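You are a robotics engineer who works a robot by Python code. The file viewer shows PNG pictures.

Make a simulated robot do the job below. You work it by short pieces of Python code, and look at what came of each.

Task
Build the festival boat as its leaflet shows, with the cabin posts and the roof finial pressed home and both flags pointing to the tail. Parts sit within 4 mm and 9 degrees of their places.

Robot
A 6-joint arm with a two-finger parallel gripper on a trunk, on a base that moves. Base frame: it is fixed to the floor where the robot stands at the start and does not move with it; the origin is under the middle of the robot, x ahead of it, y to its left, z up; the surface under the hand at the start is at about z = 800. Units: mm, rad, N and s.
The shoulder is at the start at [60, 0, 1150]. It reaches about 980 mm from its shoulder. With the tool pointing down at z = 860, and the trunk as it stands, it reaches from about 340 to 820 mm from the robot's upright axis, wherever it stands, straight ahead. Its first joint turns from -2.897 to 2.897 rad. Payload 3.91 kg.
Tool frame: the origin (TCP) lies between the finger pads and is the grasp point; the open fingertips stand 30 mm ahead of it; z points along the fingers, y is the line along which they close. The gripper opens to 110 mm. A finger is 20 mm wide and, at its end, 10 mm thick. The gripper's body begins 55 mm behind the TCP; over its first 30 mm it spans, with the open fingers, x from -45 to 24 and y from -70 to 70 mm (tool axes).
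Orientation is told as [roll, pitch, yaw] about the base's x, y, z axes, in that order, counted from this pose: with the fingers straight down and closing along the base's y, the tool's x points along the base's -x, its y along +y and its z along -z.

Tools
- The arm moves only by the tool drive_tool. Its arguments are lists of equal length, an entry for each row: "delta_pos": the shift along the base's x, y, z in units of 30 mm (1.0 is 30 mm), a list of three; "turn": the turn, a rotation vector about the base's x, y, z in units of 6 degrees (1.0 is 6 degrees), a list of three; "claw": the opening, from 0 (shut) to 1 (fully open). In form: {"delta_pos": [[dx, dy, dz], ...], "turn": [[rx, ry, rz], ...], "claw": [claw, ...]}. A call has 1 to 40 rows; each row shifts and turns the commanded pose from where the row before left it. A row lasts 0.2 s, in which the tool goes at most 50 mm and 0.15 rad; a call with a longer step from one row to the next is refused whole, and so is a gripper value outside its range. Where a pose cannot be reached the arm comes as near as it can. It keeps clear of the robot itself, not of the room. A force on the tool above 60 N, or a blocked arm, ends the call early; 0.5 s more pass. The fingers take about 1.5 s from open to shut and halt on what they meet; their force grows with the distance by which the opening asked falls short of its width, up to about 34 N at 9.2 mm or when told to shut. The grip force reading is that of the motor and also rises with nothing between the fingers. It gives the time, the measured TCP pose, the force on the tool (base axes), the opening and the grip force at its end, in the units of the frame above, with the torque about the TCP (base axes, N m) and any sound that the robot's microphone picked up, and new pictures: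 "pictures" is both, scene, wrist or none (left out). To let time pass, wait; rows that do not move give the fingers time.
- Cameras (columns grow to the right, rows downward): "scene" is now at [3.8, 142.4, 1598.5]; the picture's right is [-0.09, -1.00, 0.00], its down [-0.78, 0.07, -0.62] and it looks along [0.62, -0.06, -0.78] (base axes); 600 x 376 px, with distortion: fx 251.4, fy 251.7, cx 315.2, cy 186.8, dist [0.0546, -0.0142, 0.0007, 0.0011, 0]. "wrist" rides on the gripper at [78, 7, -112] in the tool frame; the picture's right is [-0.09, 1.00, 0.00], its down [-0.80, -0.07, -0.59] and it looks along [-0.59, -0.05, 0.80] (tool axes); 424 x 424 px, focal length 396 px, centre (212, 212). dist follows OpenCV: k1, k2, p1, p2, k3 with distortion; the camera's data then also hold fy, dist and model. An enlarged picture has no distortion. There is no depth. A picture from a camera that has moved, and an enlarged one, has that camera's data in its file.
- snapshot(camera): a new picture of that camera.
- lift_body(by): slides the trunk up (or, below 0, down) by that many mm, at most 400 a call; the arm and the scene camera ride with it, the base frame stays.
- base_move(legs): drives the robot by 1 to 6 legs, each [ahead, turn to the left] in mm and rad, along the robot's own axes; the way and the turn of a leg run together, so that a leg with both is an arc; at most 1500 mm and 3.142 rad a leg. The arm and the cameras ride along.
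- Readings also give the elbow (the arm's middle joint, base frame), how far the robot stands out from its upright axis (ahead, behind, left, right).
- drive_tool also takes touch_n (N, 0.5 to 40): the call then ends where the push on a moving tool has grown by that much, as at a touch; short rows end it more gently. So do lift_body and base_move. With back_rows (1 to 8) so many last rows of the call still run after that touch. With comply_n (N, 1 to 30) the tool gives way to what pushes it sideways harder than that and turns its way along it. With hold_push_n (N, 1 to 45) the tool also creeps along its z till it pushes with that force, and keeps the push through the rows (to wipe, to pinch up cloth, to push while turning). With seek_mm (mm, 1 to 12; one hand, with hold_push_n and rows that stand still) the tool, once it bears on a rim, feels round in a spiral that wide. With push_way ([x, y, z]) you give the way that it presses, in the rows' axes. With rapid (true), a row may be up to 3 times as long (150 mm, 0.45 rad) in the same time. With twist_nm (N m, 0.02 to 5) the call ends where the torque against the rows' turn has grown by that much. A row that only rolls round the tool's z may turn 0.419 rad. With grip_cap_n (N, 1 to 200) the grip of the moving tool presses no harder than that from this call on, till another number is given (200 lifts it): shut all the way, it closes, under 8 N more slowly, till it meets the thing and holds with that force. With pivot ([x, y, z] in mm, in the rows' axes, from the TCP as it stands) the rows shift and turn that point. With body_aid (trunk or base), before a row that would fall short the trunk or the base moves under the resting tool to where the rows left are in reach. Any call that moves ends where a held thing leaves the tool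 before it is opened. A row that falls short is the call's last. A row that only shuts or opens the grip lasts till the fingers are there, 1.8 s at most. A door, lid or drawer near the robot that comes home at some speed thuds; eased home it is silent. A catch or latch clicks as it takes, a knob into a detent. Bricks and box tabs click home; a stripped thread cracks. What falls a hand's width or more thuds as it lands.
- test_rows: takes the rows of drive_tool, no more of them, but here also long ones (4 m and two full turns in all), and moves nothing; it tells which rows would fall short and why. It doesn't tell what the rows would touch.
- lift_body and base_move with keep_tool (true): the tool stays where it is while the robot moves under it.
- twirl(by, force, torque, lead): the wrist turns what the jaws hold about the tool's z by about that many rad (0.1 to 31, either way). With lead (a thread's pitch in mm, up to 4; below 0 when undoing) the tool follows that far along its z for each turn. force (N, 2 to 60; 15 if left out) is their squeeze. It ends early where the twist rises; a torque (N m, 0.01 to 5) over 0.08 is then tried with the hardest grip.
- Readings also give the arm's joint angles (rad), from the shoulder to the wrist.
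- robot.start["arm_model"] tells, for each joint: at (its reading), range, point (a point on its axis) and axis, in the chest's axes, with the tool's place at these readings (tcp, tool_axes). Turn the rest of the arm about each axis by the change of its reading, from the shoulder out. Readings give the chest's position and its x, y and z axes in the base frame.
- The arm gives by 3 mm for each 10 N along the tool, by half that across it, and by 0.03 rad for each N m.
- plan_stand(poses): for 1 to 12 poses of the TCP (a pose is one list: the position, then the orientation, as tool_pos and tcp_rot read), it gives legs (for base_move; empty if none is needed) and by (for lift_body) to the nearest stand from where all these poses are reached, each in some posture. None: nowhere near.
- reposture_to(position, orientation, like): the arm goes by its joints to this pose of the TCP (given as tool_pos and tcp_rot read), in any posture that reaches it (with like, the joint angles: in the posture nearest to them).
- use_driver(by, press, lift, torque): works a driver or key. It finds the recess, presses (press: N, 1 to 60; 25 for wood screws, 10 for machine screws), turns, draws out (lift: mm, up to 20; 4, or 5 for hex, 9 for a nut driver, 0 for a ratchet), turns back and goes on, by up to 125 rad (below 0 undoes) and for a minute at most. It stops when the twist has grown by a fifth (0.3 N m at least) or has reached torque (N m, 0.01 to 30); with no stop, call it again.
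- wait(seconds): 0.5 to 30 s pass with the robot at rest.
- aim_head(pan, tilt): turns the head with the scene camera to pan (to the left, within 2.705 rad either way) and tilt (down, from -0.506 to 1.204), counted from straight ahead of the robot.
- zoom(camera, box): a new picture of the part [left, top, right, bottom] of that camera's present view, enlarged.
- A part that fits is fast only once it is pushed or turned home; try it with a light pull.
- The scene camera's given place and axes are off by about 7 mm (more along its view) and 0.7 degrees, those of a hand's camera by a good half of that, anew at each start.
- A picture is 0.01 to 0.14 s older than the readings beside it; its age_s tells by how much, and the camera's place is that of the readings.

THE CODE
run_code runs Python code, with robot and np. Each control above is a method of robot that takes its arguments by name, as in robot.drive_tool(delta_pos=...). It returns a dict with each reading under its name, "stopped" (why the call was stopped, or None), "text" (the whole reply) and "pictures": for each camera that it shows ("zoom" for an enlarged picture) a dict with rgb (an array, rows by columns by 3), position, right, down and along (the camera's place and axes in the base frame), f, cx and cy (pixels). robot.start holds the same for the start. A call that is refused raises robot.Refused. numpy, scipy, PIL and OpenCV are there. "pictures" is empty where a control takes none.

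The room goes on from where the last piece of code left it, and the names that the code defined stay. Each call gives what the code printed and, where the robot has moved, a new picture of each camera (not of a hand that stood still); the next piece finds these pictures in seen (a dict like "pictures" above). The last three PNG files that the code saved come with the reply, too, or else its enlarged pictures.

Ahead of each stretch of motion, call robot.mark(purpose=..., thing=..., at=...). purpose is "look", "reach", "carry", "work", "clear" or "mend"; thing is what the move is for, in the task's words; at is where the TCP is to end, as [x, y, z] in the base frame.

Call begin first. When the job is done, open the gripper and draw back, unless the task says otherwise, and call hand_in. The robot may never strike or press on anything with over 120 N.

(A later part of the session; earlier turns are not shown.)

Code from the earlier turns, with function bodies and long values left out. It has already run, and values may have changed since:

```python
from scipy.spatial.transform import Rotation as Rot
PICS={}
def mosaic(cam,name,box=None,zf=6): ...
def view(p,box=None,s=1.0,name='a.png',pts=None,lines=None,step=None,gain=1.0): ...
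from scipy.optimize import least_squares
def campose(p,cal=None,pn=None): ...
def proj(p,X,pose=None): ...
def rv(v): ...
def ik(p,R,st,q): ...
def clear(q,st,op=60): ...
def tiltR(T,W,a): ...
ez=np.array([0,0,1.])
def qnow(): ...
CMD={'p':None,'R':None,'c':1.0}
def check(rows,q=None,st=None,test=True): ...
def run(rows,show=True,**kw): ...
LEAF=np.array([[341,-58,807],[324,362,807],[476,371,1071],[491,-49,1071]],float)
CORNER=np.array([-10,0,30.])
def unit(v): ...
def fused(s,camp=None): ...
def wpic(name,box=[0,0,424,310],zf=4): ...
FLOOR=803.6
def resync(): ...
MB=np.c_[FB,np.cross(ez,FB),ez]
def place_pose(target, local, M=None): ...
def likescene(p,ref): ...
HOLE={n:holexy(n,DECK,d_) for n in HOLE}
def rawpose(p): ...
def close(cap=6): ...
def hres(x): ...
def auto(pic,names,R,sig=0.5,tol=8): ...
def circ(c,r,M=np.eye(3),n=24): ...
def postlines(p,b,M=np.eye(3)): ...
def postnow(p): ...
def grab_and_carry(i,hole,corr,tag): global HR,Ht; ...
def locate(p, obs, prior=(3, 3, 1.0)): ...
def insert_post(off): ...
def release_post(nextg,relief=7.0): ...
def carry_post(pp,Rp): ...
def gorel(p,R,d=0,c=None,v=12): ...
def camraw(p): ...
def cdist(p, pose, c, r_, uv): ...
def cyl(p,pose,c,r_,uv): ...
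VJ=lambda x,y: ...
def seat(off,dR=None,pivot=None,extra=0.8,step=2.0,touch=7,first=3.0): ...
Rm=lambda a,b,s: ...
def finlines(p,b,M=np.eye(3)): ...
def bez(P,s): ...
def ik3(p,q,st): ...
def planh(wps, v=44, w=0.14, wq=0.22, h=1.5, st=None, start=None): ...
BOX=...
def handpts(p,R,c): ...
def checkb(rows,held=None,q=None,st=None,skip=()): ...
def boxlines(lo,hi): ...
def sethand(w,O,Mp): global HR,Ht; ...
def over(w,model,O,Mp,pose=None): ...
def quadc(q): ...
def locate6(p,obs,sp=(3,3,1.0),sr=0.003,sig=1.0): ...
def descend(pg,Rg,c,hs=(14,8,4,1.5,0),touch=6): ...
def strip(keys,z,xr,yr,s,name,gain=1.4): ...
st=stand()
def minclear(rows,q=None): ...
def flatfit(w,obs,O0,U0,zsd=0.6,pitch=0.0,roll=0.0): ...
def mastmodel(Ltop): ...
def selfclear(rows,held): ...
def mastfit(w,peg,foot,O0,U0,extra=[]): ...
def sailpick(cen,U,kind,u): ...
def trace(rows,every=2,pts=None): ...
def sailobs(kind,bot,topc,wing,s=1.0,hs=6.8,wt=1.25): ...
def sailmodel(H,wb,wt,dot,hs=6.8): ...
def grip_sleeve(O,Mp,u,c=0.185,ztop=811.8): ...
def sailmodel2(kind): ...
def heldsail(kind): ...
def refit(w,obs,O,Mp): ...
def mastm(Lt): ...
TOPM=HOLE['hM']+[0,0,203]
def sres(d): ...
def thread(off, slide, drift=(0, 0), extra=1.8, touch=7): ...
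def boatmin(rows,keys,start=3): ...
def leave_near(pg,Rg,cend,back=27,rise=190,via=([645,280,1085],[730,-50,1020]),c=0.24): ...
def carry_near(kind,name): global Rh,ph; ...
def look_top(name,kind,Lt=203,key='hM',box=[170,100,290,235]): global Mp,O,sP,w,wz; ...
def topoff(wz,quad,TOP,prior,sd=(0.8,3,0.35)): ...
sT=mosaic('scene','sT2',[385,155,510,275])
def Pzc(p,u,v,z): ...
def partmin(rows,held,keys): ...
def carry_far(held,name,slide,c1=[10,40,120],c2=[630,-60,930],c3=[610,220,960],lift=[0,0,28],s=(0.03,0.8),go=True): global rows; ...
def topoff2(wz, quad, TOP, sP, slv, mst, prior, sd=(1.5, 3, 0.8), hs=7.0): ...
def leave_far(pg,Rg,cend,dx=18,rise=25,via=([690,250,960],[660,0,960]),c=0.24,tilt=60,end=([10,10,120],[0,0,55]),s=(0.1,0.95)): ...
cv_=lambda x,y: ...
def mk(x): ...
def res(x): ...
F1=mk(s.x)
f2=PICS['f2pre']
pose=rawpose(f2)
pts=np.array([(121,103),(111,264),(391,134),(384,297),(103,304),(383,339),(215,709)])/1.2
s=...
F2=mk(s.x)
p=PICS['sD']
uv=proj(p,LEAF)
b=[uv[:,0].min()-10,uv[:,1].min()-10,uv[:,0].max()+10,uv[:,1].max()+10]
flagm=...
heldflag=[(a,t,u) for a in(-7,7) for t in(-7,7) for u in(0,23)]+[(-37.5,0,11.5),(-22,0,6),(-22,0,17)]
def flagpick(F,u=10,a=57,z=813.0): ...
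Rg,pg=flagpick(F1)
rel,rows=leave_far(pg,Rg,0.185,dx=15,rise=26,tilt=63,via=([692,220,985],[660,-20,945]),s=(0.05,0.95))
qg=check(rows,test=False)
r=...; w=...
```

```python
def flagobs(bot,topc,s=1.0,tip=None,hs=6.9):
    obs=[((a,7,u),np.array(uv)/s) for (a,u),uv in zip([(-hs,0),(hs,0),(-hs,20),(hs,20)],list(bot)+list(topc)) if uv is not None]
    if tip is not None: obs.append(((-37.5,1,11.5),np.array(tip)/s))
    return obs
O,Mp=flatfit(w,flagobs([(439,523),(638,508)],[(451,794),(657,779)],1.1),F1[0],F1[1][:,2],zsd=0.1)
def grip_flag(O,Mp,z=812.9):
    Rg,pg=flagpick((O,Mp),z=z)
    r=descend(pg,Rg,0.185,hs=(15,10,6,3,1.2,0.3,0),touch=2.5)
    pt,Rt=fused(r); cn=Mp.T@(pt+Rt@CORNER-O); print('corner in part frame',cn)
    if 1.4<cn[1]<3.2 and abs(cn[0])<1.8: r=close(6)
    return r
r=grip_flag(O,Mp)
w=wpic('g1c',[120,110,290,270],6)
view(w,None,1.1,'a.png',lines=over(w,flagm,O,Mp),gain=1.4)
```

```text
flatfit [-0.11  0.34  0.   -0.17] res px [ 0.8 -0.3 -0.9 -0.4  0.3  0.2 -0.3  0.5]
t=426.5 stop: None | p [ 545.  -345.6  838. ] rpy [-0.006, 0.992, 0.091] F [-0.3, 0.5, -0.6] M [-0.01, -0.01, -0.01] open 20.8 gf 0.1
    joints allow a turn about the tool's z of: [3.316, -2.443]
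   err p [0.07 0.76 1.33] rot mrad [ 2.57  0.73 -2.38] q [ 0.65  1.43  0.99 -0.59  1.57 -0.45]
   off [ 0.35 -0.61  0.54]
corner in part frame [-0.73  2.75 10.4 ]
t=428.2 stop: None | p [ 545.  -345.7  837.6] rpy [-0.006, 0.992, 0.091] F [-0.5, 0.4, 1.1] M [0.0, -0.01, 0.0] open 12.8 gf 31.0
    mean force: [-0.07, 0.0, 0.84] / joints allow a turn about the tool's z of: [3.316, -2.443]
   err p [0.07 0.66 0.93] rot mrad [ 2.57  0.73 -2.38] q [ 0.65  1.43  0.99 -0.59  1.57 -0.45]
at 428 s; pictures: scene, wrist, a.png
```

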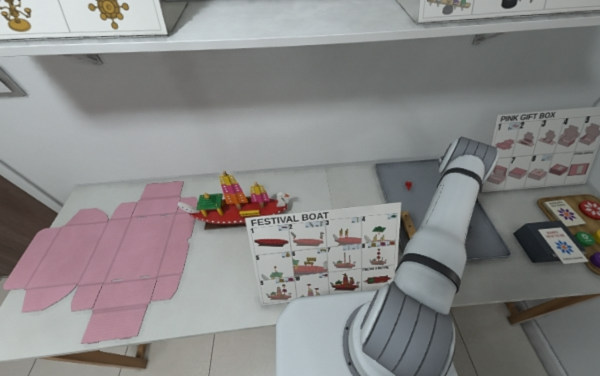

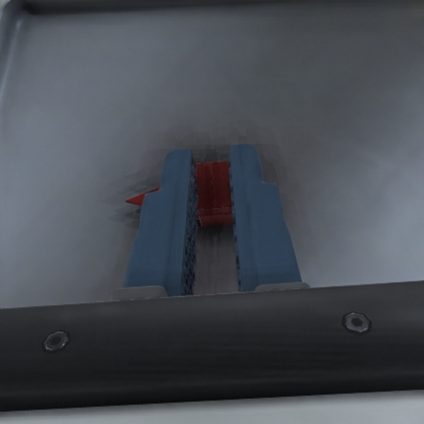

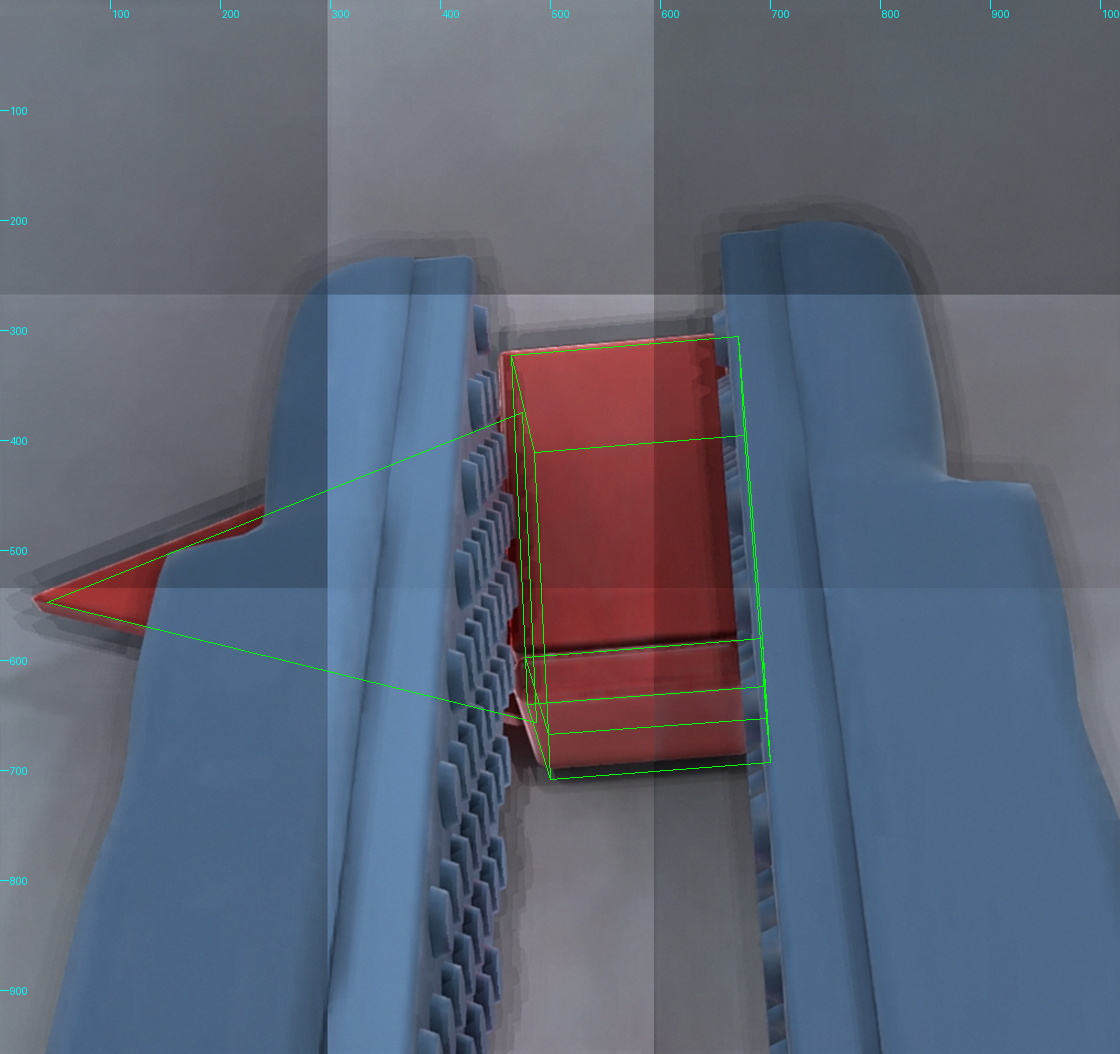

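```python
obs=flagobs([(501,352),None],[(514,657),None],1.1,tip=(33,599))
O,Mp=flatfit(w,obs,[O[0],O[1],FLOOR+6.7],unit(Mp[:,2]),zsd=0.03); sethand(w,O,Mp)
view(w,[0,250,750,750],1.6,'a.png',lines=over(w,flagm,O,Mp),gain=1.4)
FB=np.array([0.2,-1.2,0.3])
ph,Rh=place_pose(TOPM+[0,0,6]+FB,[0,0,0],MB); resync(); print(ph)
q0=np.array([-0.54,1.08,0.82,0.31,1.78,-2.62])
for d in [(0,0,0),(0,-20,0),(0,-40,-5),(0,-60,-15),(0,-80,-25),(0,-120,-45),(0,-160,-60),(-20,-40,-5),(-20,-80,-25),(-20,-120,-45),(0,0,-24)]:
    q,e_=ik(ph+d,Rh,st,q0); print(d,{k:int(v) for k,v in clear(q,st,13).items()})
```

```text
flatfit [-0.21 -0.84  0.   -0.36] res px [-0.6  1.7 -1.7 -1.7  2.4  0.3]
Ht [-6.72  0.07 40.43]
[[ 0.    0.84 -0.55]
 [ 1.   -0.   -0.  ]
 [-0.   -0.55 -0.84]]
[ 679.4   454.86 1089.07]
(0, 0, 0) {'leaf': 183, 'wall': 27, 'shelf': 25, 'leaf2': 793}
(0, -20, 0) {'leaf': 190, 'wall': 28, 'shelf': 18, 'leaf2': 792}
(0, -40, -5) {'leaf': 195, 'wall': 28, 'shelf': 15, 'leaf2': 791}
(0, -60, -15) {'leaf': 198, 'wall': 28, 'shelf': 15, 'leaf2': 789}
(0, -80, -25) {'leaf': 200, 'wall': 29, 'shelf': 15, 'leaf2': 786}
(0, -120, -45) {'leaf': 198, 'wall': 30, 'shelf': 18, 'leaf2': 765}
(0, -160, -60) {'leaf': 196, 'wall': 30, 'shelf': 16, 'leaf2': 725}
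(-20, -40, -5) {'leaf': 184, 'wall': 48, 'shelf': 16, 'leaf2': 794}
(-20, -80, -25) {'leaf': 180, 'wall': 49, 'shelf': 16, 'leaf2': 791}
(-20, -120, -45) {'leaf': 179, 'wall': 50, 'shelf': 18, 'leaf2': 768}
(0, 0, -24) {'leaf': 177, 'wall': 27, 'shelf': 38, 'leaf2': 792}
at 428 s; pictures: a.png
```

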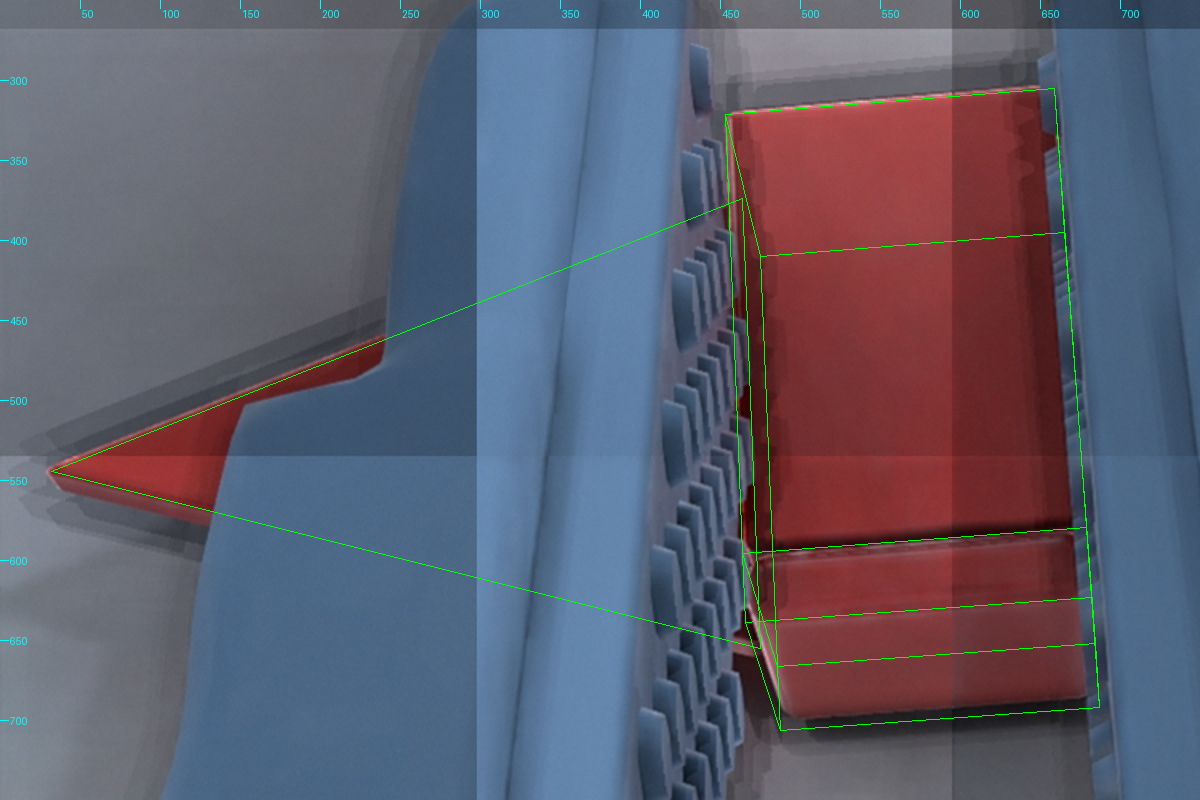

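```python
BOX['main']=([647.5,451.9,849],[655.5,459.9,1052.6])
p_=CMD['p'].copy()
def plan_main(dp1,da,c3,c4):
    R1=rv(np.array([0,np.radians(da),0]))@Rh; p1=ph+dp1
    rows=planh([('l',p_+[0,0,26],None,0.0,None,None,20),('h',[p_+[15,30,120],[630,-60,940],c3,p1+c4,p1],R1,0.0,(0.03,0.95)),('b',[ph+[-4,-14,3],ph],Rh,0.0,None,None,16)],w=0.145)
    print(len(rows),R1[:,2].round(2),{k:int(v) for k,v in minclear(rows).items()},'part',[round(partmin(rows,heldflag,[k]),1) for k in('main','mainS','fore','head')],'hand',[round(boatmin(rows,[k]),1) for k in('main','mainS','fore','head')])
    return rows
for a in [([-16,-48,-1],7,[620,250,990],[-8,-60,-25]),([-20,-48,-2],9,[615,250,990],[-8,-60,-25]),([-22,-50,-3],10,[610,260,990],[-8,-60,-28])]:
    rows=plan_main(*a)
trace(rows,1,pts=[(0,0,0)])
```

```text
29 [-0.65 -0.   -0.76] {'leaf': 101, 'wall': 24, 'shelf': 20, 'leaf2': 113} part [np.float64(7.2), np.float64(23.9), np.float64(32.6), np.float64(55.5)] hand [np.float64(12.9), np.float64(23.9), np.float64(42.1), np.float64(72.6)]
29 [-0.67 -0.   -0.74] {'leaf': 101, 'wall': 22, 'shelf': 23, 'leaf2': 114} part [np.float64(7.2), np.float64(23.9), np.float64(35.2), np.float64(58.1)] hand [np.float64(12.7), np.float64(23.6), np.float64(42.2), np.float64(69.9)]
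29 [-0.68 -0.   -0.73] {'leaf': 101, 'wall': 21, 'shelf': 24, 'leaf2': 114} part [np.float64(7.2), np.float64(23.9), np.float64(36.2), np.float64(57.8)] hand [np.float64(12.6), np.float64(23.5), np.float64(41.1), np.float64(66.0)]
0 [ 545. -345.  845.] [-0.83 -0.08 -0.55] [-0.6   1.57 -0.46] {} [array([ 515., -348.,  817.])]
1 [ 546. -342.  864.] [-0.83 -0.08 -0.55] [-0.59  1.58 -0.46] {} [array([ 516., -345.,  837.])]
2 [ 551. -328.  888.] [-0.83 -0.07 -0.55] [-0.56  1.58 -0.53] {} [array([ 521., -329.,  860.])]
3 [ 558. -303.  904.] [-0.83 -0.04 -0.56] [-0.51  1.6  -0.65] {} [array([ 528., -303.,  876.])]
4 [ 565. -274.  916.] [-0.83 -0.02 -0.55] [-0.47  1.61 -0.76] {} [array([ 535., -272.,  888.])]
5 [ 572. -241.  925.] [-0.84 -0.01 -0.54] [-0.43  1.62 -0.87] {} [array([ 541., -238.,  898.])]
6 [ 579. -204.  933.] [-0.85 -0.01 -0.53] [-0.38  1.63 -0.97] {} [array([ 547., -201.,  907.])]
7 [ 585. -166.  940.] [-0.86 -0.02 -0.52] [-0.34  1.64 -1.07] {} [array([ 553., -162.,  916.])]
8 [ 591. -126.  947.] [-0.86 -0.04 -0.5 ] [-0.3   1.64 -1.16] {} [array([ 558., -121.,  924.])]
9 [597. -84. 954.] [-0.87 -0.06 -0.49] [-0.26  1.65 -1.26] {} [array([563., -80., 931.])]
10 [602. -42. 960.] [-0.87 -0.09 -0.49] [-0.22  1.66 -1.35] {} [array([567., -39., 939.])]
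11 [607.   0. 967.] [-0.87 -0.11 -0.49] [-0.18  1.67 -1.45] {} [array([572.,   2., 946.])]
12 [611.  43. 974.] [-0.86 -0.14 -0.49] [-0.14  1.68 -1.54] {'wall': 43} [array([576.,  43., 954.])]
13 [616.  85. 982.] [-0.85 -0.17 -0.51] [-0.1   1.69 -1.64] {'wall': 40, 'shelf': 43} [array([580.,  84., 962.])]
14 [620. 126. 990.] [-0.83 -0.19 -0.52] [-0.06  1.7  -1.74] {'wall': 38, 'shelf': 41} [array([584., 124., 970.])]
15 [624. 165. 999.] [-0.81 -0.2  -0.55] [-0.02  1.71 -1.84] {'wall': 36, 'shelf': 42} [array([588., 163., 978.])]
16 [ 627.  202. 1008.] [-0.79 -0.2  -0.58] [ 0.02  1.72 -1.94] {'wall': 35, 'shelf': 43} [array([592., 200., 987.])]
17 [ 631.  237. 1018.] [-0.77 -0.19 -0.6 ] [ 0.06  1.73 -2.04] {'wall': 34, 'shelf': 40} [array([597., 234., 996.])]
18 [ 635.  269. 1027.] [-0.76 -0.18 -0.63] [ 0.1   1.74 -2.14] {'wall': 33, 'shelf': 37} [array([ 601.,  266., 1005.])]
19 [ 639.  298. 1037.] [-0.74 -0.16 -0.65] [ 0.15  1.75 -2.24] {'wall': 32, 'shelf': 34} [array([ 605.,  296., 1015.])]
20 [ 643.  324. 1047.] [-0.73 -0.13 -0.67] [ 0.19  1.76 -2.35] {'wall': 30, 'shelf': 31} [array([ 609.,  322., 1024.])]
21 [ 647.  347. 1057.] [-0.72 -0.09 -0.69] [ 0.23  1.77 -2.45] {'wall': 28, 'shelf': 29, 'fore': 41} [array([ 613.,  345., 1034.])]
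22 [ 650.  367. 1067.] [-0.71 -0.05 -0.7 ] [ 0.28  1.78 -2.56] {'wall': 26, 'shelf': 28, 'mainS': 42} [array([ 617.,  366., 1043.])]
23 [ 654.  386. 1076.] [-0.7  -0.01 -0.71] [ 0.32  1.79 -2.66] {'wall': 23, 'shelf': 26, 'mainS': 28} [array([ 621.,  386., 1052.])]
24 [ 659.  407. 1085.] [-0.68 -0.   -0.73] [ 0.33  1.79 -2.69] {'wall': 22, 'shelf': 25, 'main': 36, 'mainS': 23} [array([ 627.,  407., 1060.])]
25 [ 666.  423. 1089.] [-0.65 -0.   -0.76] [ 0.33  1.79 -2.67] {'wall': 21, 'shelf': 25, 'main': 22, 'mainS': 25} [array([ 635.,  423., 1062.])]
26 [ 673.  437. 1090.] [-0.61 -0.   -0.79] [ 0.32  1.78 -2.65] {'wall': 21, 'shelf': 25, 'main': 12, 'mainS': 26} [array([ 642.,  437., 1062.])]
27 [ 678.  450. 1090.] [-0.57 -0.   -0.82] [ 0.3   1.75 -2.63] {'wall': 25, 'shelf': 25, 'main': 12, 'mainS': 26} [array([ 649.,  450., 1060.])]
28 [ 679.  455. 1089.] [-0.55 -0.   -0.84] [ 0.3   1.73 -2.62] {'wall': 27, 'shelf': 25, 'main': 13, 'mainS': 26} [array([ 652.,  455., 1059.])]
at 428 s; pictures: none, as the robot has not moved
```

```python
check(rows); checkb(rows,heldflag)
robot.mark(purpose='carry',thing='flag for the main mast',at=[float(x) for x in ph-[0,0,24]])
r=run(rows)
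w=wpic('g1d',[120,100,290,260],6); wz=wpic('g1dz',[176,112,247,183],6); sP=mosaic('scene','sg1d',[170,100,290,235]); likescene(sP,PICS['sD'])
O,Mp=postnow(wz); print(O,Rot.from_matrix(Mp@MB.T).as_rotvec()*1000)
view(w,None,0.9,'a.png',lines=over(w,flagm,*postnow(w))+over(w,mastm(203),HOLE['hM'],MB),gain=1.3)
view(wz,None,2.6,'b.png',gain=1.5,lines=over(wz,mastm(203)[-1:],HOLE['hM'],MB))
c=proj(sP,TOPM)[0]; view(sP,[c[0]-90,c[1]-70,c[0]+50,c[1]+30],10,'c.png',gain=1.3,pts=proj(sP,TOPM+MB@[-4,-4,-1.5]),step=10)
```

```text
rows 29 end q [-0.54  1.05  0.86  0.3   1.73 -2.62] lim 0.22 dq 0.12 err 0.0 minbend 1.57 {'wall': 21, 'shelf': 24}
  test: every row is in reach
  near: {'table': (17, 0), 'main': (12, 26), 'mainS': (23, 24), 'part-table': (6, 0), 'part-main': (7, 27), 'part-fore': (36, 20), 'part-mainS': (23, 28)}
t=434.5 stop: None | p [ 678.   455.8 1086. ] rpy [-0.011, -0.579, -3.129] F [0.7, 0.0, 0.2] M [-0.02, 0.01, -0.02] open 12.8 gf 31.2
    joints allow a turn about the tool's z of: [5.585, -0.349]
   err p [-1.4   0.94 -3.07] rot mrad [5.97 0.14 0.98] q [-0.54  1.05  0.87  0.3   1.72 -2.62]
[ 650.6   455.56 1057.4 ] [ 4.51 -0.88  1.72]
at 434 s; pictures: scene, wrist, a.png, b.png, c.png
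```

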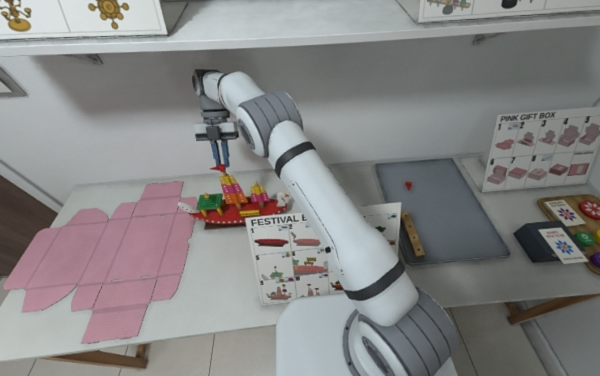

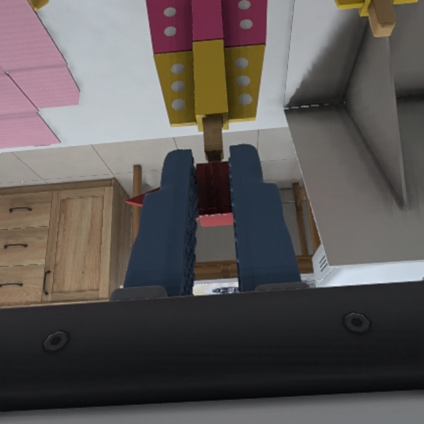

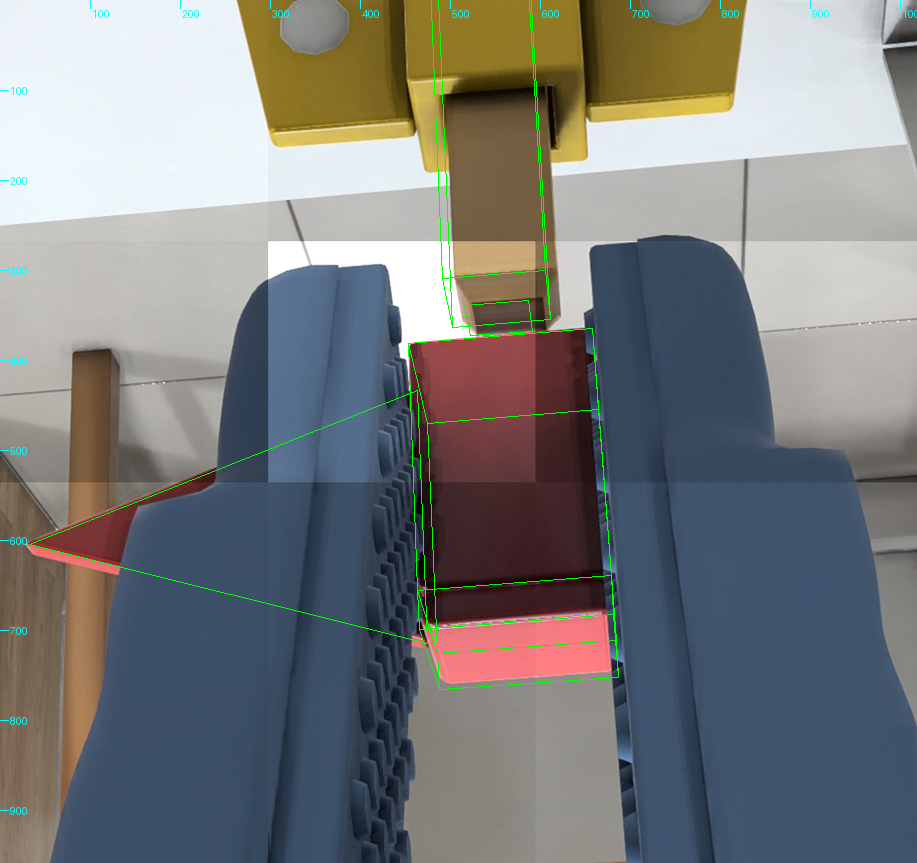

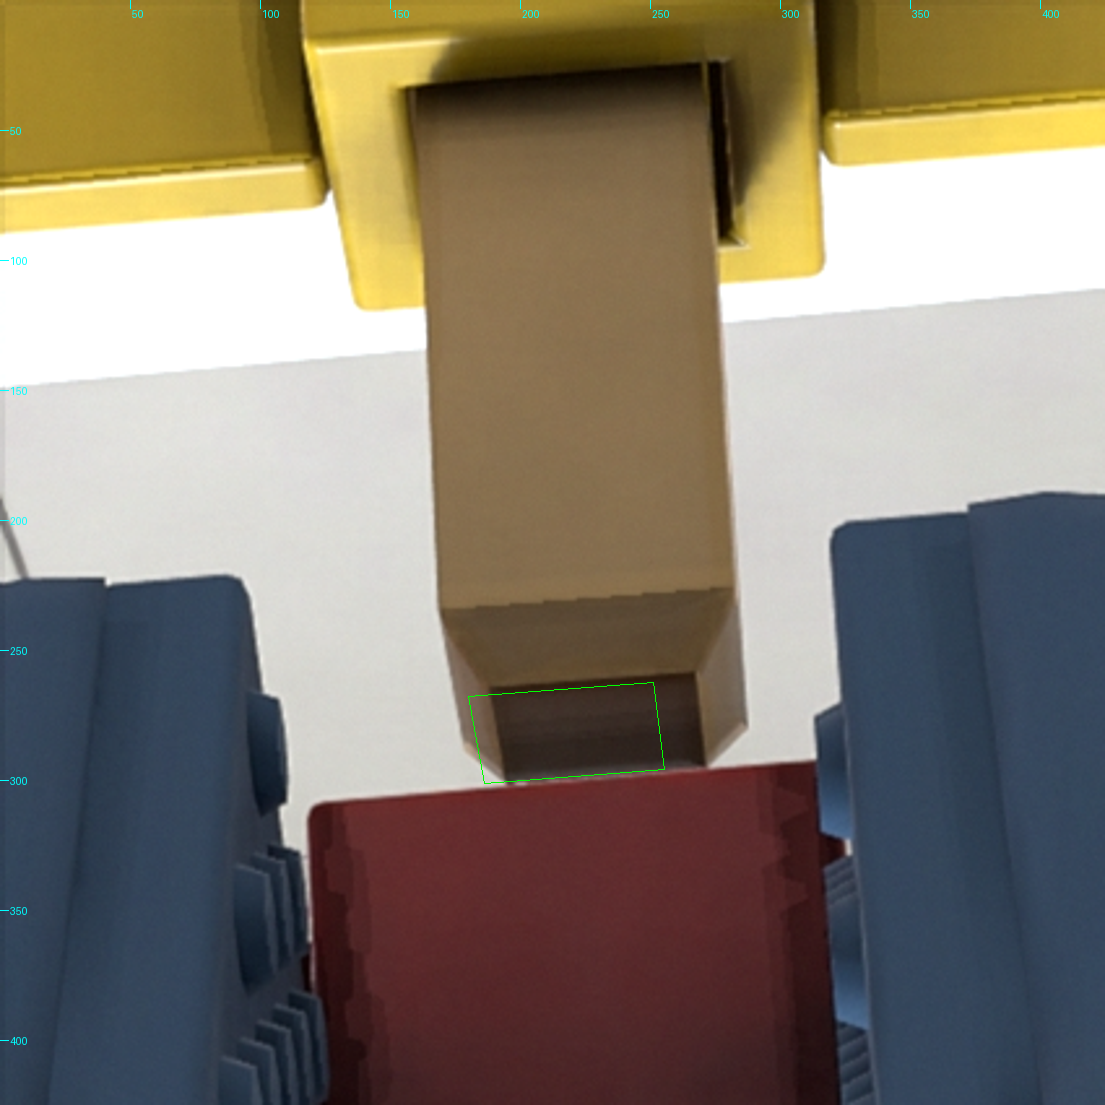

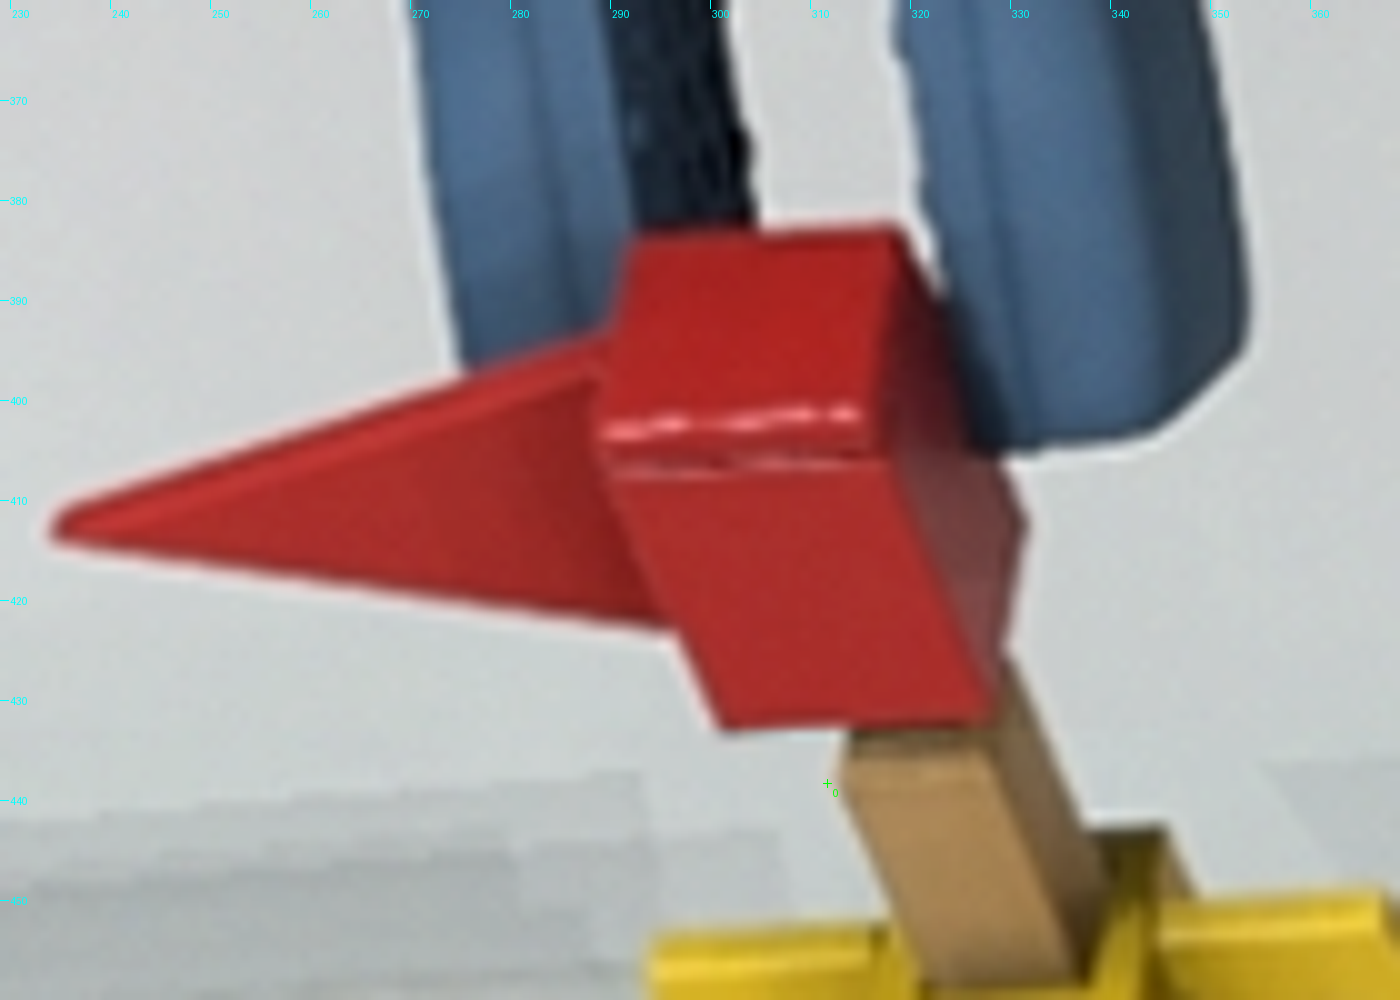

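```python
quad=[(489,686),(695,671),(706,767),(503,783)]
e=topoff2(wz,quad,TOPM,sP,[(301,433.2),(328.3,431.8)],[(312.8,436.5),(327.5,435.3)],np.array([0.0,1.2,0.0]))
assert np.abs(e[:2]).max()<2.5 and 3<e[2]<8
r=thread(-e,18,drift=(0,0),extra=1.5,touch=6)
print(postnow({'state':r}))
w=wpic('g1e',[120,100,290,260],6)
view(w,None,0.9,'a.png',lines=over(w,flagm,*postnow(w)),gain=1.3)
sP=mosaic('scene','sg1e',[190,140,290,225]); likescene(sP,PICS['sD'])
view(sP,[50,50,400,350],4,'c.png',gain=1.3)
```

```text
shift [0.33 0.82 0.29] res [-0.1  0.1 -0.2  0.1  0.2 -0.1  0.4] part minus top [-0.53  0.45  5.1 ]
t=436.8 stop: None | p [ 679.6  453.2 1065.4] rpy [-0.01, -0.579, -3.131] F [-0.6, 0.8, 2.4] M [0.0, 0.07, 0.04] open 12.8 gf 31.0
    joints allow a turn about the tool's z of: [5.585, -0.349]
   err p [-0.33 -1.2   0.93] rot mrad [ 5.13  0.13 -0.47] q [-0.54  1.08  0.88  0.3   1.69 -2.64]
   moved [  1.17  -1.55 -21.8 ] wanted -23.09651354315224
(array([ 651.86,  454.17, 1035.39]), array([[ 0.01,  1.  ,  0.  ],
       [-1.  ,  0.01, -0.01],
       [-0.01, -0.  ,  1.  ]]))
at 437 s; pictures: scene, wrist, a.png, c.png
```

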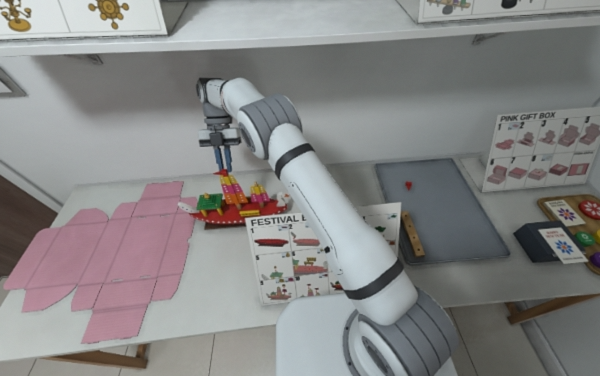

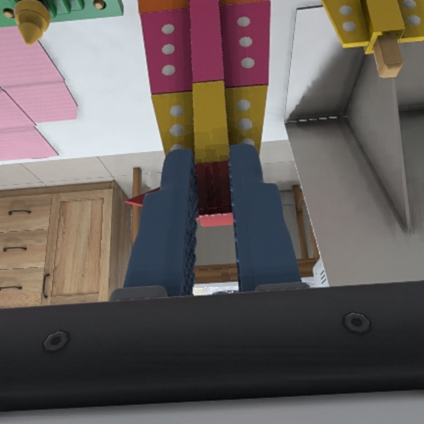

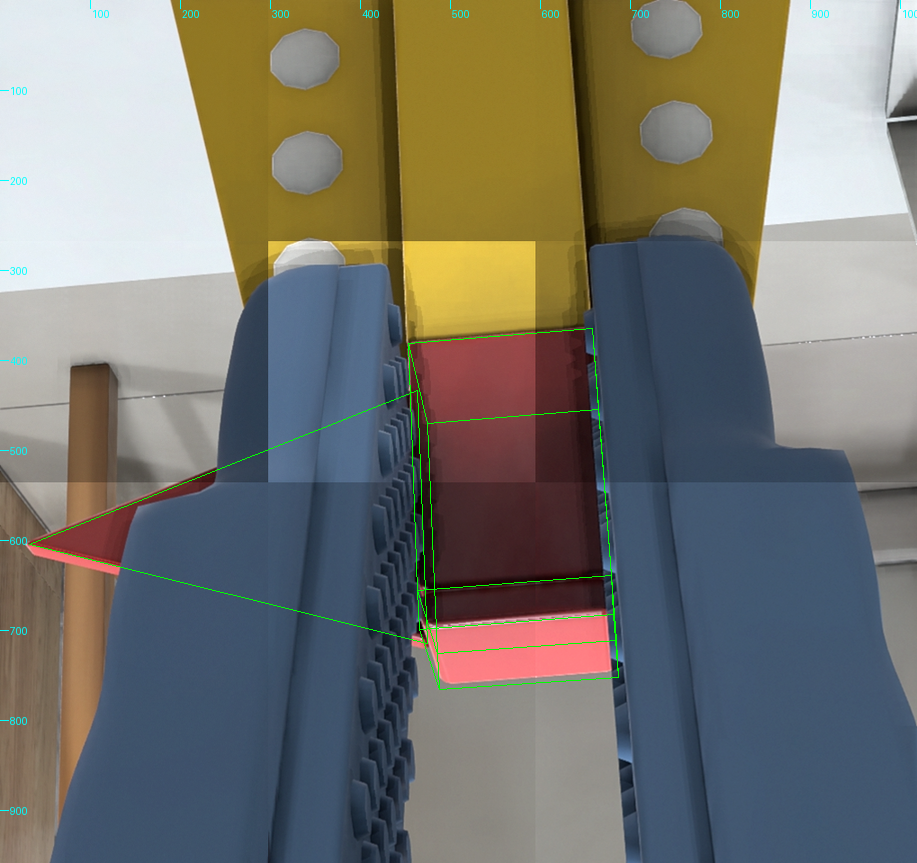

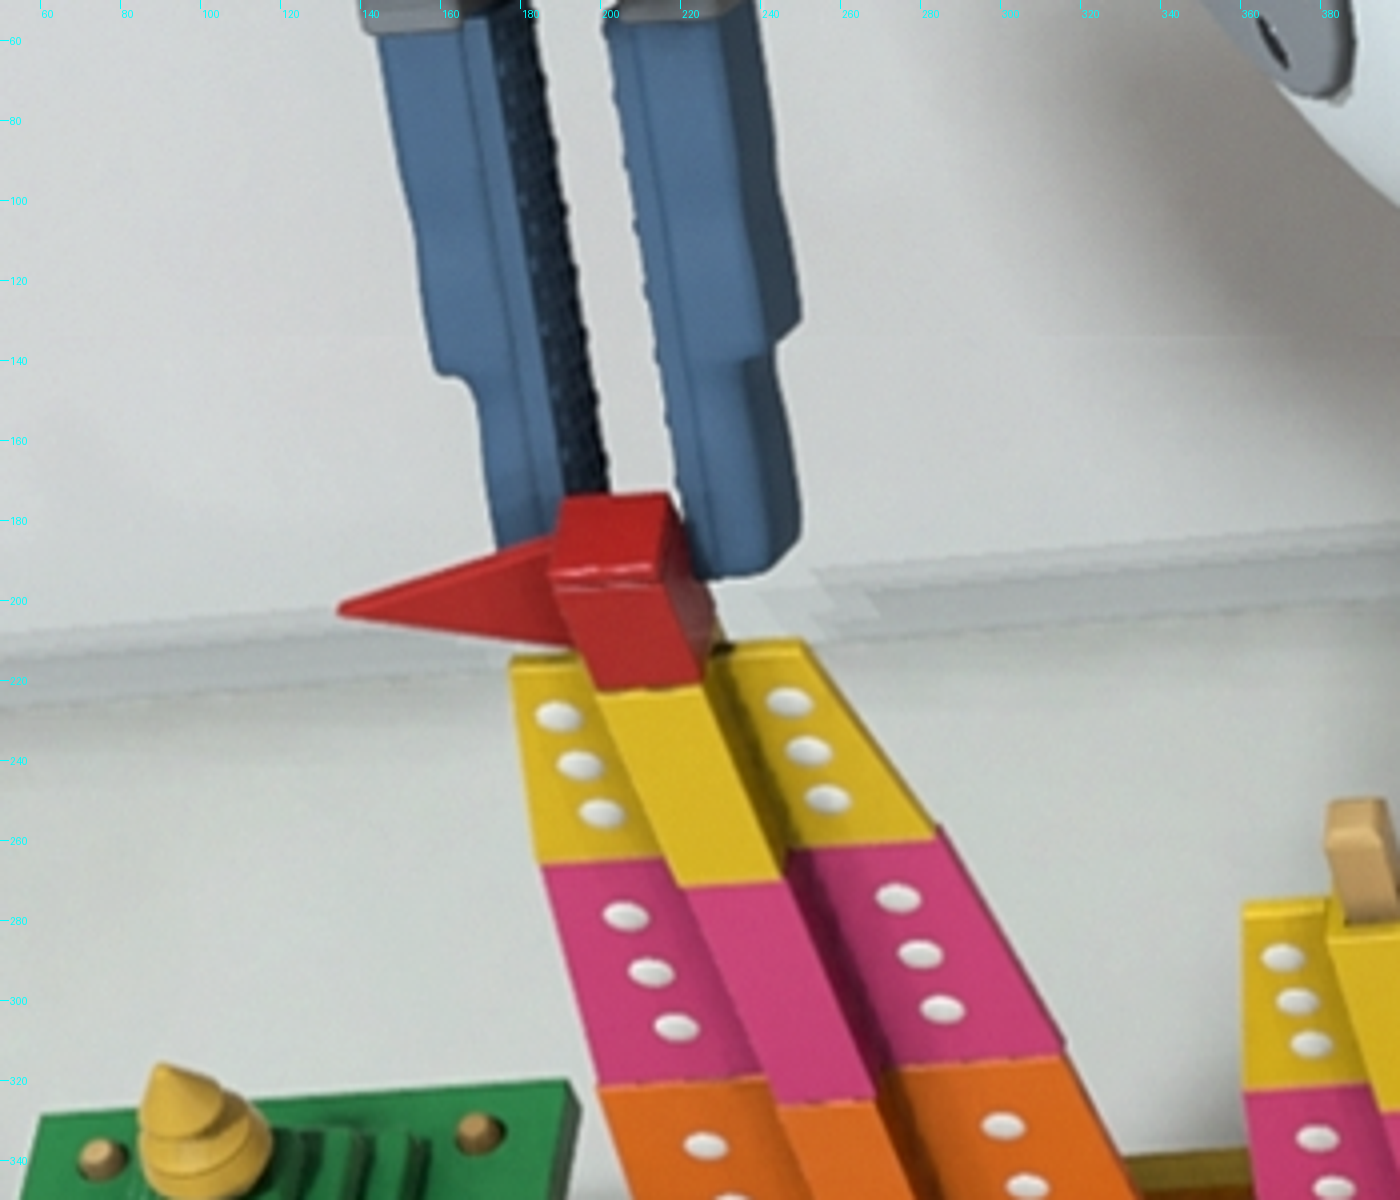

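```python
BOX['main']=([644.5,448.9,849],[658.5,494,1058])
Rg,pg=flagpick(F2); print(pg)
def leave2(pg,Rg,p1d,tilt,ctl,s,c=0.24,cend=0.185):
    pnow=CMD['p'].copy(); Rn=CMD['R']
    rel=[(pnow+[0,0,1.2],Rn,c),(pnow+[0.5,0,1.5],Rn,c)]
    s0=(rel[-1][0],Rn,c,qnow()); R1=tiltR(MB[:,1],ez,tilt); p1=s0[0]+p1d
    rows=planh([('l',p1,R1,c,None,None,7),('h',[p1+ctl[0],*ctl[1:],pg+[-15,0,120],pg+[0,0,55]],Rg,c,s),('l',pg+[0,0,22],Rg,c,None,None,30)],start=s0,w=0.145)
    rows=[(p,R,c if i<12 else cend) for i,(p,R,c) in enumerate(rows)]
    print(len(rows),{k:int(v) for k,v in minclear(rows).items()},'hand',[round(boatmin(rows,[k],start=2),1) for k in('main','mainS','fore','foreS','head')])
    return rel,rows
for a in [([12,0,0],60,[[2,-90,-50],[690,250,985],[660,60,930]],(0.1,0.92)),([12,0,-2],60,[[2,-110,-70],[685,240,975],[650,60,920]],(0.08,0.85)),([12,0,-2],60,[[2,-130,-75],[685,240,975],[650,60,920]],(0.05,0.8))]:
    rel,rows=leave2(pg,Rg,*a)
trace(rows,1)
```

```text
[ 738.86 -239.67  837.73]
37 {'leaf': 110, 'wall': -4, 'shelf': 36, 'leaf2': 79} hand [np.float64(11.3), np.float64(10.4), np.float64(17.9), np.float64(21.8), np.float64(36.4)]
38 {'leaf': 110, 'wall': -3, 'shelf': 37, 'leaf2': 79} hand [np.float64(11.2), np.float64(9.9), np.float64(12.3), np.float64(16.9), np.float64(26.8)]
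39 {'leaf': 110, 'wall': -3, 'shelf': 37, 'leaf2': 79} hand [np.float64(11.3), np.float64(10.0), np.float64(13.0), np.float64(18.4), np.float64(26.4)]
0 [ 683.  454. 1066.] [-0.54 -0.   -0.84] [ 0.29  1.69 -2.63] {'wall': 24, 'shelf': 38, 'main': 0, 'mainS': 8} 
1 [ 689.  453. 1064.] [-0.52 -0.   -0.86] [ 0.27  1.67 -2.63] {'wall': 20, 'shelf': 37, 'main': 7, 'mainS': 10} 
2 [ 692.  436. 1054.] [-0.53 -0.01 -0.85] [ 0.27  1.66 -2.63] {'wall': 16, 'shelf': 39, 'main': 11, 'mainS': 9} 
3 [ 693.  413. 1042.] [-0.57  0.   -0.82] [ 0.28  1.66 -2.56] {'wall': 12, 'shelf': 40, 'fore': 31, 'main': 18, 'mainS': 11, 'foreS': 43} 
4 [ 692.  399. 1035.] [-0.59  0.03 -0.81] [ 0.29  1.66 -2.45] {'wall': 8, 'shelf': 41, 'fore': 21, 'main': 30, 'mainS': 13, 'foreS': 37} 
5 [ 692.  384. 1028.] [-0.61  0.05 -0.79] [ 0.31  1.65 -2.35] {'wall': 4, 'shelf': 42, 'fore': 15, 'main': 43, 'mainS': 18, 'foreS': 31} 
6 [ 691.  370. 1022.] [-0.63  0.08 -0.77] [ 0.33  1.65 -2.24] {'wall': 2, 'shelf': 43, 'fore': 12, 'mainS': 28, 'foreS': 26} 
7 [ 691.  356. 1016.] [-0.65  0.11 -0.75] [ 0.35  1.64 -2.13] {'wall': 0, 'fore': 17, 'mainS': 41, 'foreS': 21} 
8 [ 690.  341. 1010.] [-0.67  0.14 -0.73] [ 0.37  1.63 -2.02] {'wall': -1, 'fore': 19, 'foreS': 19} 
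9 [ 689.  327. 1005.] [-0.68  0.17 -0.71] [ 0.39  1.63 -1.92] {'wall': -1, 'fore': 27, 'foreS': 18} 
10 [ 689.  312. 1000.] [-0.69  0.2  -0.69] [ 0.41  1.62 -1.81] {'wall': -2, 'fore': 39, 'head': 44, 'foreS': 19} 
11 [688. 297. 995.] [-0.7   0.24 -0.67] [ 0.42  1.62 -1.7 ] {'wall': -2, 'head': 39, 'foreS': 29} 
12 [687. 282. 991.] [-0.7   0.28 -0.66] [ 0.44  1.61 -1.6 ] {'wall': -3, 'head': 35, 'foreS': 42} 
13 [686. 266. 987.] [-0.7   0.31 -0.64] [ 0.46  1.61 -1.5 ] {'wall': -2, 'head': 30} 
14 [685. 250. 983.] [-0.7   0.35 -0.62] [ 0.48  1.6  -1.39] {'wall': -1, 'head': 26} 
15 [685. 234. 979.] [-0.7   0.39 -0.6 ] [ 0.5   1.6  -1.29] {'wall': 0, 'head': 26} 
16 [684. 217. 975.] [-0.69  0.43 -0.58] [ 0.51  1.59 -1.19] {'wall': 2, 'head': 32} 
17 [684. 200. 972.] [-0.67  0.48 -0.57] [ 0.53  1.59 -1.08] {'wall': 5} 
18 [683. 182. 968.] [-0.65  0.52 -0.55] [ 0.55  1.59 -0.98] {'wall': 8} 
19 [683. 164. 965.] [-0.63  0.56 -0.54] [ 0.57  1.58 -0.88] {'wall': 13} 
20 [683. 146. 962.] [-0.61  0.6  -0.52] [ 0.58  1.58 -0.78] {'wall': 18} 
21 [683. 127. 959.] [-0.57  0.64 -0.51] [ 0.6   1.57 -0.68] {'wall': 24} 
22 [684. 107. 957.] [-0.54  0.68 -0.5 ] [ 0.62  1.57 -0.57] {'wall': 31} 
23 [684.  87. 954.] [-0.5   0.72 -0.49] [ 0.64  1.56 -0.47] {'wall': 39} 
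24 [685.  67. 952.] [-0.45  0.75 -0.48] [ 0.66  1.56 -0.37] {} 
25 [687.  46. 949.] [-0.41  0.78 -0.48] [ 0.67  1.55 -0.26] {} 
26 [688.  24. 947.] [-0.35  0.81 -0.47] [ 0.69  1.55 -0.15] {} 
27 [690.   2. 945.] [-0.3   0.83 -0.47] [ 0.71  1.54 -0.05] {} 
28 [692. -20. 943.] [-0.24  0.85 -0.47] [0.73 1.54 0.07] {} 
29 [695. -43. 941.] [-0.18  0.86 -0.47] [0.75 1.53 0.18] {} 
30 [698. -66. 939.] [-0.12  0.87 -0.47] [0.77 1.52 0.29] {} 
31 [701. -89. 936.] [-0.06  0.88 -0.47] [0.79 1.52 0.41] {} 
32 [ 705. -112.  934.] [-0.    0.88 -0.47] [0.81 1.51 0.53] {} 
33 [ 709. -135.  932.] [ 0.05  0.88 -0.48] [0.83 1.51 0.66] {} 
34 [ 715. -165.  927.] [ 0.11  0.86 -0.49] [0.85 1.5  0.73] {} 
35 [ 725. -205.  918.] [ 0.18  0.84 -0.52] [0.85 1.5  0.74] {} 
36 [ 735. -233.  897.] [ 0.22  0.81 -0.54] [0.85 1.5  0.74] {} 
37 [ 739. -240.  870.] [ 0.23  0.81 -0.54] [0.85 1.5  0.74] {} 
38 [ 739. -240.  860.] [ 0.23  0.81 -0.54] [0.85 1.5  0.74] {}
at 437 s; pictures: none, as the robot has not moved
```

```python
def leave2(pg,Rg,p1d,tilt,p2,tilt2,ctl,s,qm=None,c=0.24,cend=0.185):
    pnow=CMD['p'].copy(); Rn=CMD['R']
    rel=[(pnow+[0,0,1.2],Rn,c),(pnow+[0.5,0,1.5],Rn,c)]
    s0=(rel[-1][0],Rn,c,qnow()); R1=tiltR(MB[:,1],ez,tilt); p1=s0[0]+p1d; R2=tiltR(MB[:,1],ez,tilt2); p2=np.array(p2,float)
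    hh=('h',[*ctl,pg+[-25,10,120],pg+[0,0,55]],Rg,c,s)+((qm,) if qm else ())
    wps=[('l',p1,R1,c,None,None,7),('b',[p1+[2,-30,-5],p2],R2,c,None,None,30),hh if not qm else hh,('l',pg+[0,0,22],Rg,c,None,None,30)]
    rows=planh(wps,start=s0,w=0.145)
    rows=[(p,R,c if i<12 else cend) for i,(p,R,c) in enumerate(rows)]
    print(len(rows),{k:int(v) for k,v in minclear(rows).items()},'hand',[round(boatmin(rows,[k],start=2),1) for k in('main','mainS','fore','foreS','head')])
    return rel,rows
for a in [([12,0,0],60,[675,385,1046],58,[[640,290,1010],[600,120,950]],(0.0,0.92)),([12,0,0],60,[672,380,1046],58,[[620,270,1000],[600,120,950]],(0.03,0.92)),([12,0,0],60,[678,385,1044],59,[[630,260,995],[610,100,950]],(0.05,0.92))]:
    rel,rows=leave2(pg,Rg,*a)
trace(rows,1)
```

```text
39 {'leaf': 110, 'wall': 18, 'shelf': 24, 'leaf2': 79} hand [np.float64(10.0), np.float64(3.5), np.float64(6.1), np.float64(15.6), np.float64(43.0)]
40 {'leaf': 110, 'wall': 18, 'shelf': 25, 'leaf2': 79} hand [np.float64(9.9), np.float64(3.9), np.float64(7.9), np.float64(16.5), np.float64(43.6)]
40 {'leaf': 110, 'wall': 18, 'shelf': 25, 'leaf2': 79} hand [np.float64(10.4), np.float64(5.5), np.float64(5.9), np.float64(14.6), np.float64(40.1)]
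0 [ 683.  454. 1066.] [-0.54 -0.   -0.84] [ 0.29  1.69 -2.63] {'wall': 24, 'shelf': 37, 'main': 0, 'mainS': 8} 
1 [ 689.  454. 1066.] [-0.52 -0.   -0.86] [ 0.27  1.67 -2.63] {'wall': 20, 'shelf': 36, 'main': 7, 'mainS': 11} 
2 [ 691.  440. 1063.] [-0.5  -0.   -0.86] [ 0.26  1.64 -2.66] {'wall': 18, 'shelf': 32, 'main': 10, 'mainS': 12} 
3 [ 687.  413. 1055.] [-0.51 -0.   -0.86] [ 0.25  1.58 -2.7 ] {'wall': 23, 'shelf': 28, 'fore': 38, 'main': 15, 'mainS': 5} 
4 [ 678.  385. 1044.] [-0.52 -0.01 -0.85] [ 0.24  1.53 -2.74] {'wall': 32, 'shelf': 27, 'fore': 22, 'main': 37, 'mainS': 8, 'foreS': 40} 
5 [ 669.  358. 1034.] [-0.56 -0.   -0.83] [ 0.24  1.52 -2.71] {'wall': 38, 'shelf': 27, 'fore': 9, 'mainS': 29, 'foreS': 29} 
6 [ 663.  342. 1028.] [-0.59  0.02 -0.8 ] [ 0.26  1.52 -2.61] {'wall': 38, 'shelf': 26, 'fore': 5, 'mainS': 44, 'foreS': 22} 
7 [ 660.  327. 1023.] [-0.62  0.05 -0.78] [ 0.28  1.52 -2.51] {'wall': 38, 'shelf': 26, 'fore': 16, 'foreS': 16} 
8 [ 656.  312. 1018.] [-0.64  0.07 -0.76] [ 0.29  1.52 -2.4 ] {'wall': 38, 'shelf': 26, 'fore': 29, 'foreS': 14} 
9 [ 653.  297. 1014.] [-0.66  0.1  -0.74] [ 0.31  1.52 -2.3 ] {'wall': 38, 'shelf': 27, 'fore': 43, 'foreS': 22} 
10 [ 650.  282. 1009.] [-0.68  0.14 -0.72] [ 0.33  1.52 -2.2 ] {'wall': 39, 'shelf': 28, 'foreS': 33} 
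11 [ 648.  266. 1005.] [-0.69  0.17 -0.7 ] [ 0.35  1.52 -2.1 ] {'wall': 39, 'shelf': 30} 
12 [ 646.  250. 1001.] [-0.7   0.21 -0.68] [ 0.37  1.52 -2.  ] {'wall': 39, 'shelf': 32, 'head': 42} 
13 [645. 234. 997.] [-0.7   0.25 -0.66] [ 0.38  1.51 -1.9 ] {'wall': 39, 'shelf': 34, 'head': 40} 
14 [644. 217. 993.] [-0.7   0.3  -0.64] [ 0.4   1.51 -1.8 ] {'wall': 39, 'shelf': 35, 'head': 43} 
15 [643. 200. 990.] [-0.7   0.34 -0.63] [ 0.42  1.51 -1.71] {'wall': 40, 'shelf': 34} 
16 [643. 182. 986.] [-0.69  0.39 -0.61] [ 0.43  1.51 -1.61] {'wall': 42, 'shelf': 35} 
17 [644. 164. 983.] [-0.68  0.43 -0.59] [ 0.45  1.51 -1.51] {'wall': 44, 'shelf': 36} 
18 [644. 146. 980.] [-0.66  0.48 -0.58] [ 0.47  1.51 -1.41] {'shelf': 37} 
19 [645. 127. 977.] [-0.64  0.52 -0.57] [ 0.49  1.51 -1.31] {'shelf': 40} 
20 [647. 108. 973.] [-0.61  0.57 -0.56] [ 0.5   1.51 -1.21] {'shelf': 43} 
21 [649.  89. 970.] [-0.57  0.61 -0.55] [ 0.52  1.51 -1.11] {} 
22 [651.  69. 968.] [-0.54  0.65 -0.54] [ 0.54  1.51 -1.01] {} 
23 [654.  48. 965.] [-0.49  0.69 -0.53] [ 0.56  1.51 -0.91] {} 
24 [657.  27. 962.] [-0.45  0.72 -0.53] [ 0.58  1.51 -0.81] {} 
25 [661.   6. 959.] [-0.4   0.75 -0.53] [ 0.59  1.51 -0.7 ] {} 
26 [665. -16. 956.] [-0.34  0.78 -0.52] [ 0.61  1.51 -0.59] {} 
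27 [670. -38. 953.] [-0.29  0.8  -0.52] [ 0.63  1.51 -0.48] {} 
28 [675. -60. 950.] [-0.23  0.82 -0.53] [ 0.65  1.51 -0.37] {} 
29 [680. -82. 947.] [-0.18  0.83 -0.53] [ 0.67  1.51 -0.25] {} 
30 [ 686. -105.  943.] [-0.12  0.84 -0.53] [ 0.7   1.51 -0.13] {} 
31 [ 692. -127.  940.] [-0.06  0.84 -0.53] [ 0.72  1.51 -0.  ] {} 
32 [ 699. -148.  936.] [-0.01  0.84 -0.54] [0.74 1.51 0.12] {} 
33 [ 706. -168.  931.] [ 0.05  0.84 -0.54] [0.76 1.51 0.26] {} 
34 [ 712. -187.  926.] [ 0.1   0.84 -0.54] [0.79 1.5  0.39] {} 
35 [ 719. -204.  921.] [ 0.14  0.83 -0.54] [0.81 1.5  0.53] {} 
36 [ 725. -219.  914.] [ 0.18  0.83 -0.53] [0.83 1.5  0.66] {} 
37 [ 735. -234.  896.] [ 0.22  0.81 -0.54] [0.85 1.5  0.74] {} 
38 [ 739. -240.  870.] [ 0.23  0.81 -0.54] [0.85 1.5  0.74] {} 
39 [ 739. -240.  860.] [ 0.23  0.81 -0.54] [0.85 1.5  0.74] {}
at 437 s; pictures: none, as the robot has not moved
```

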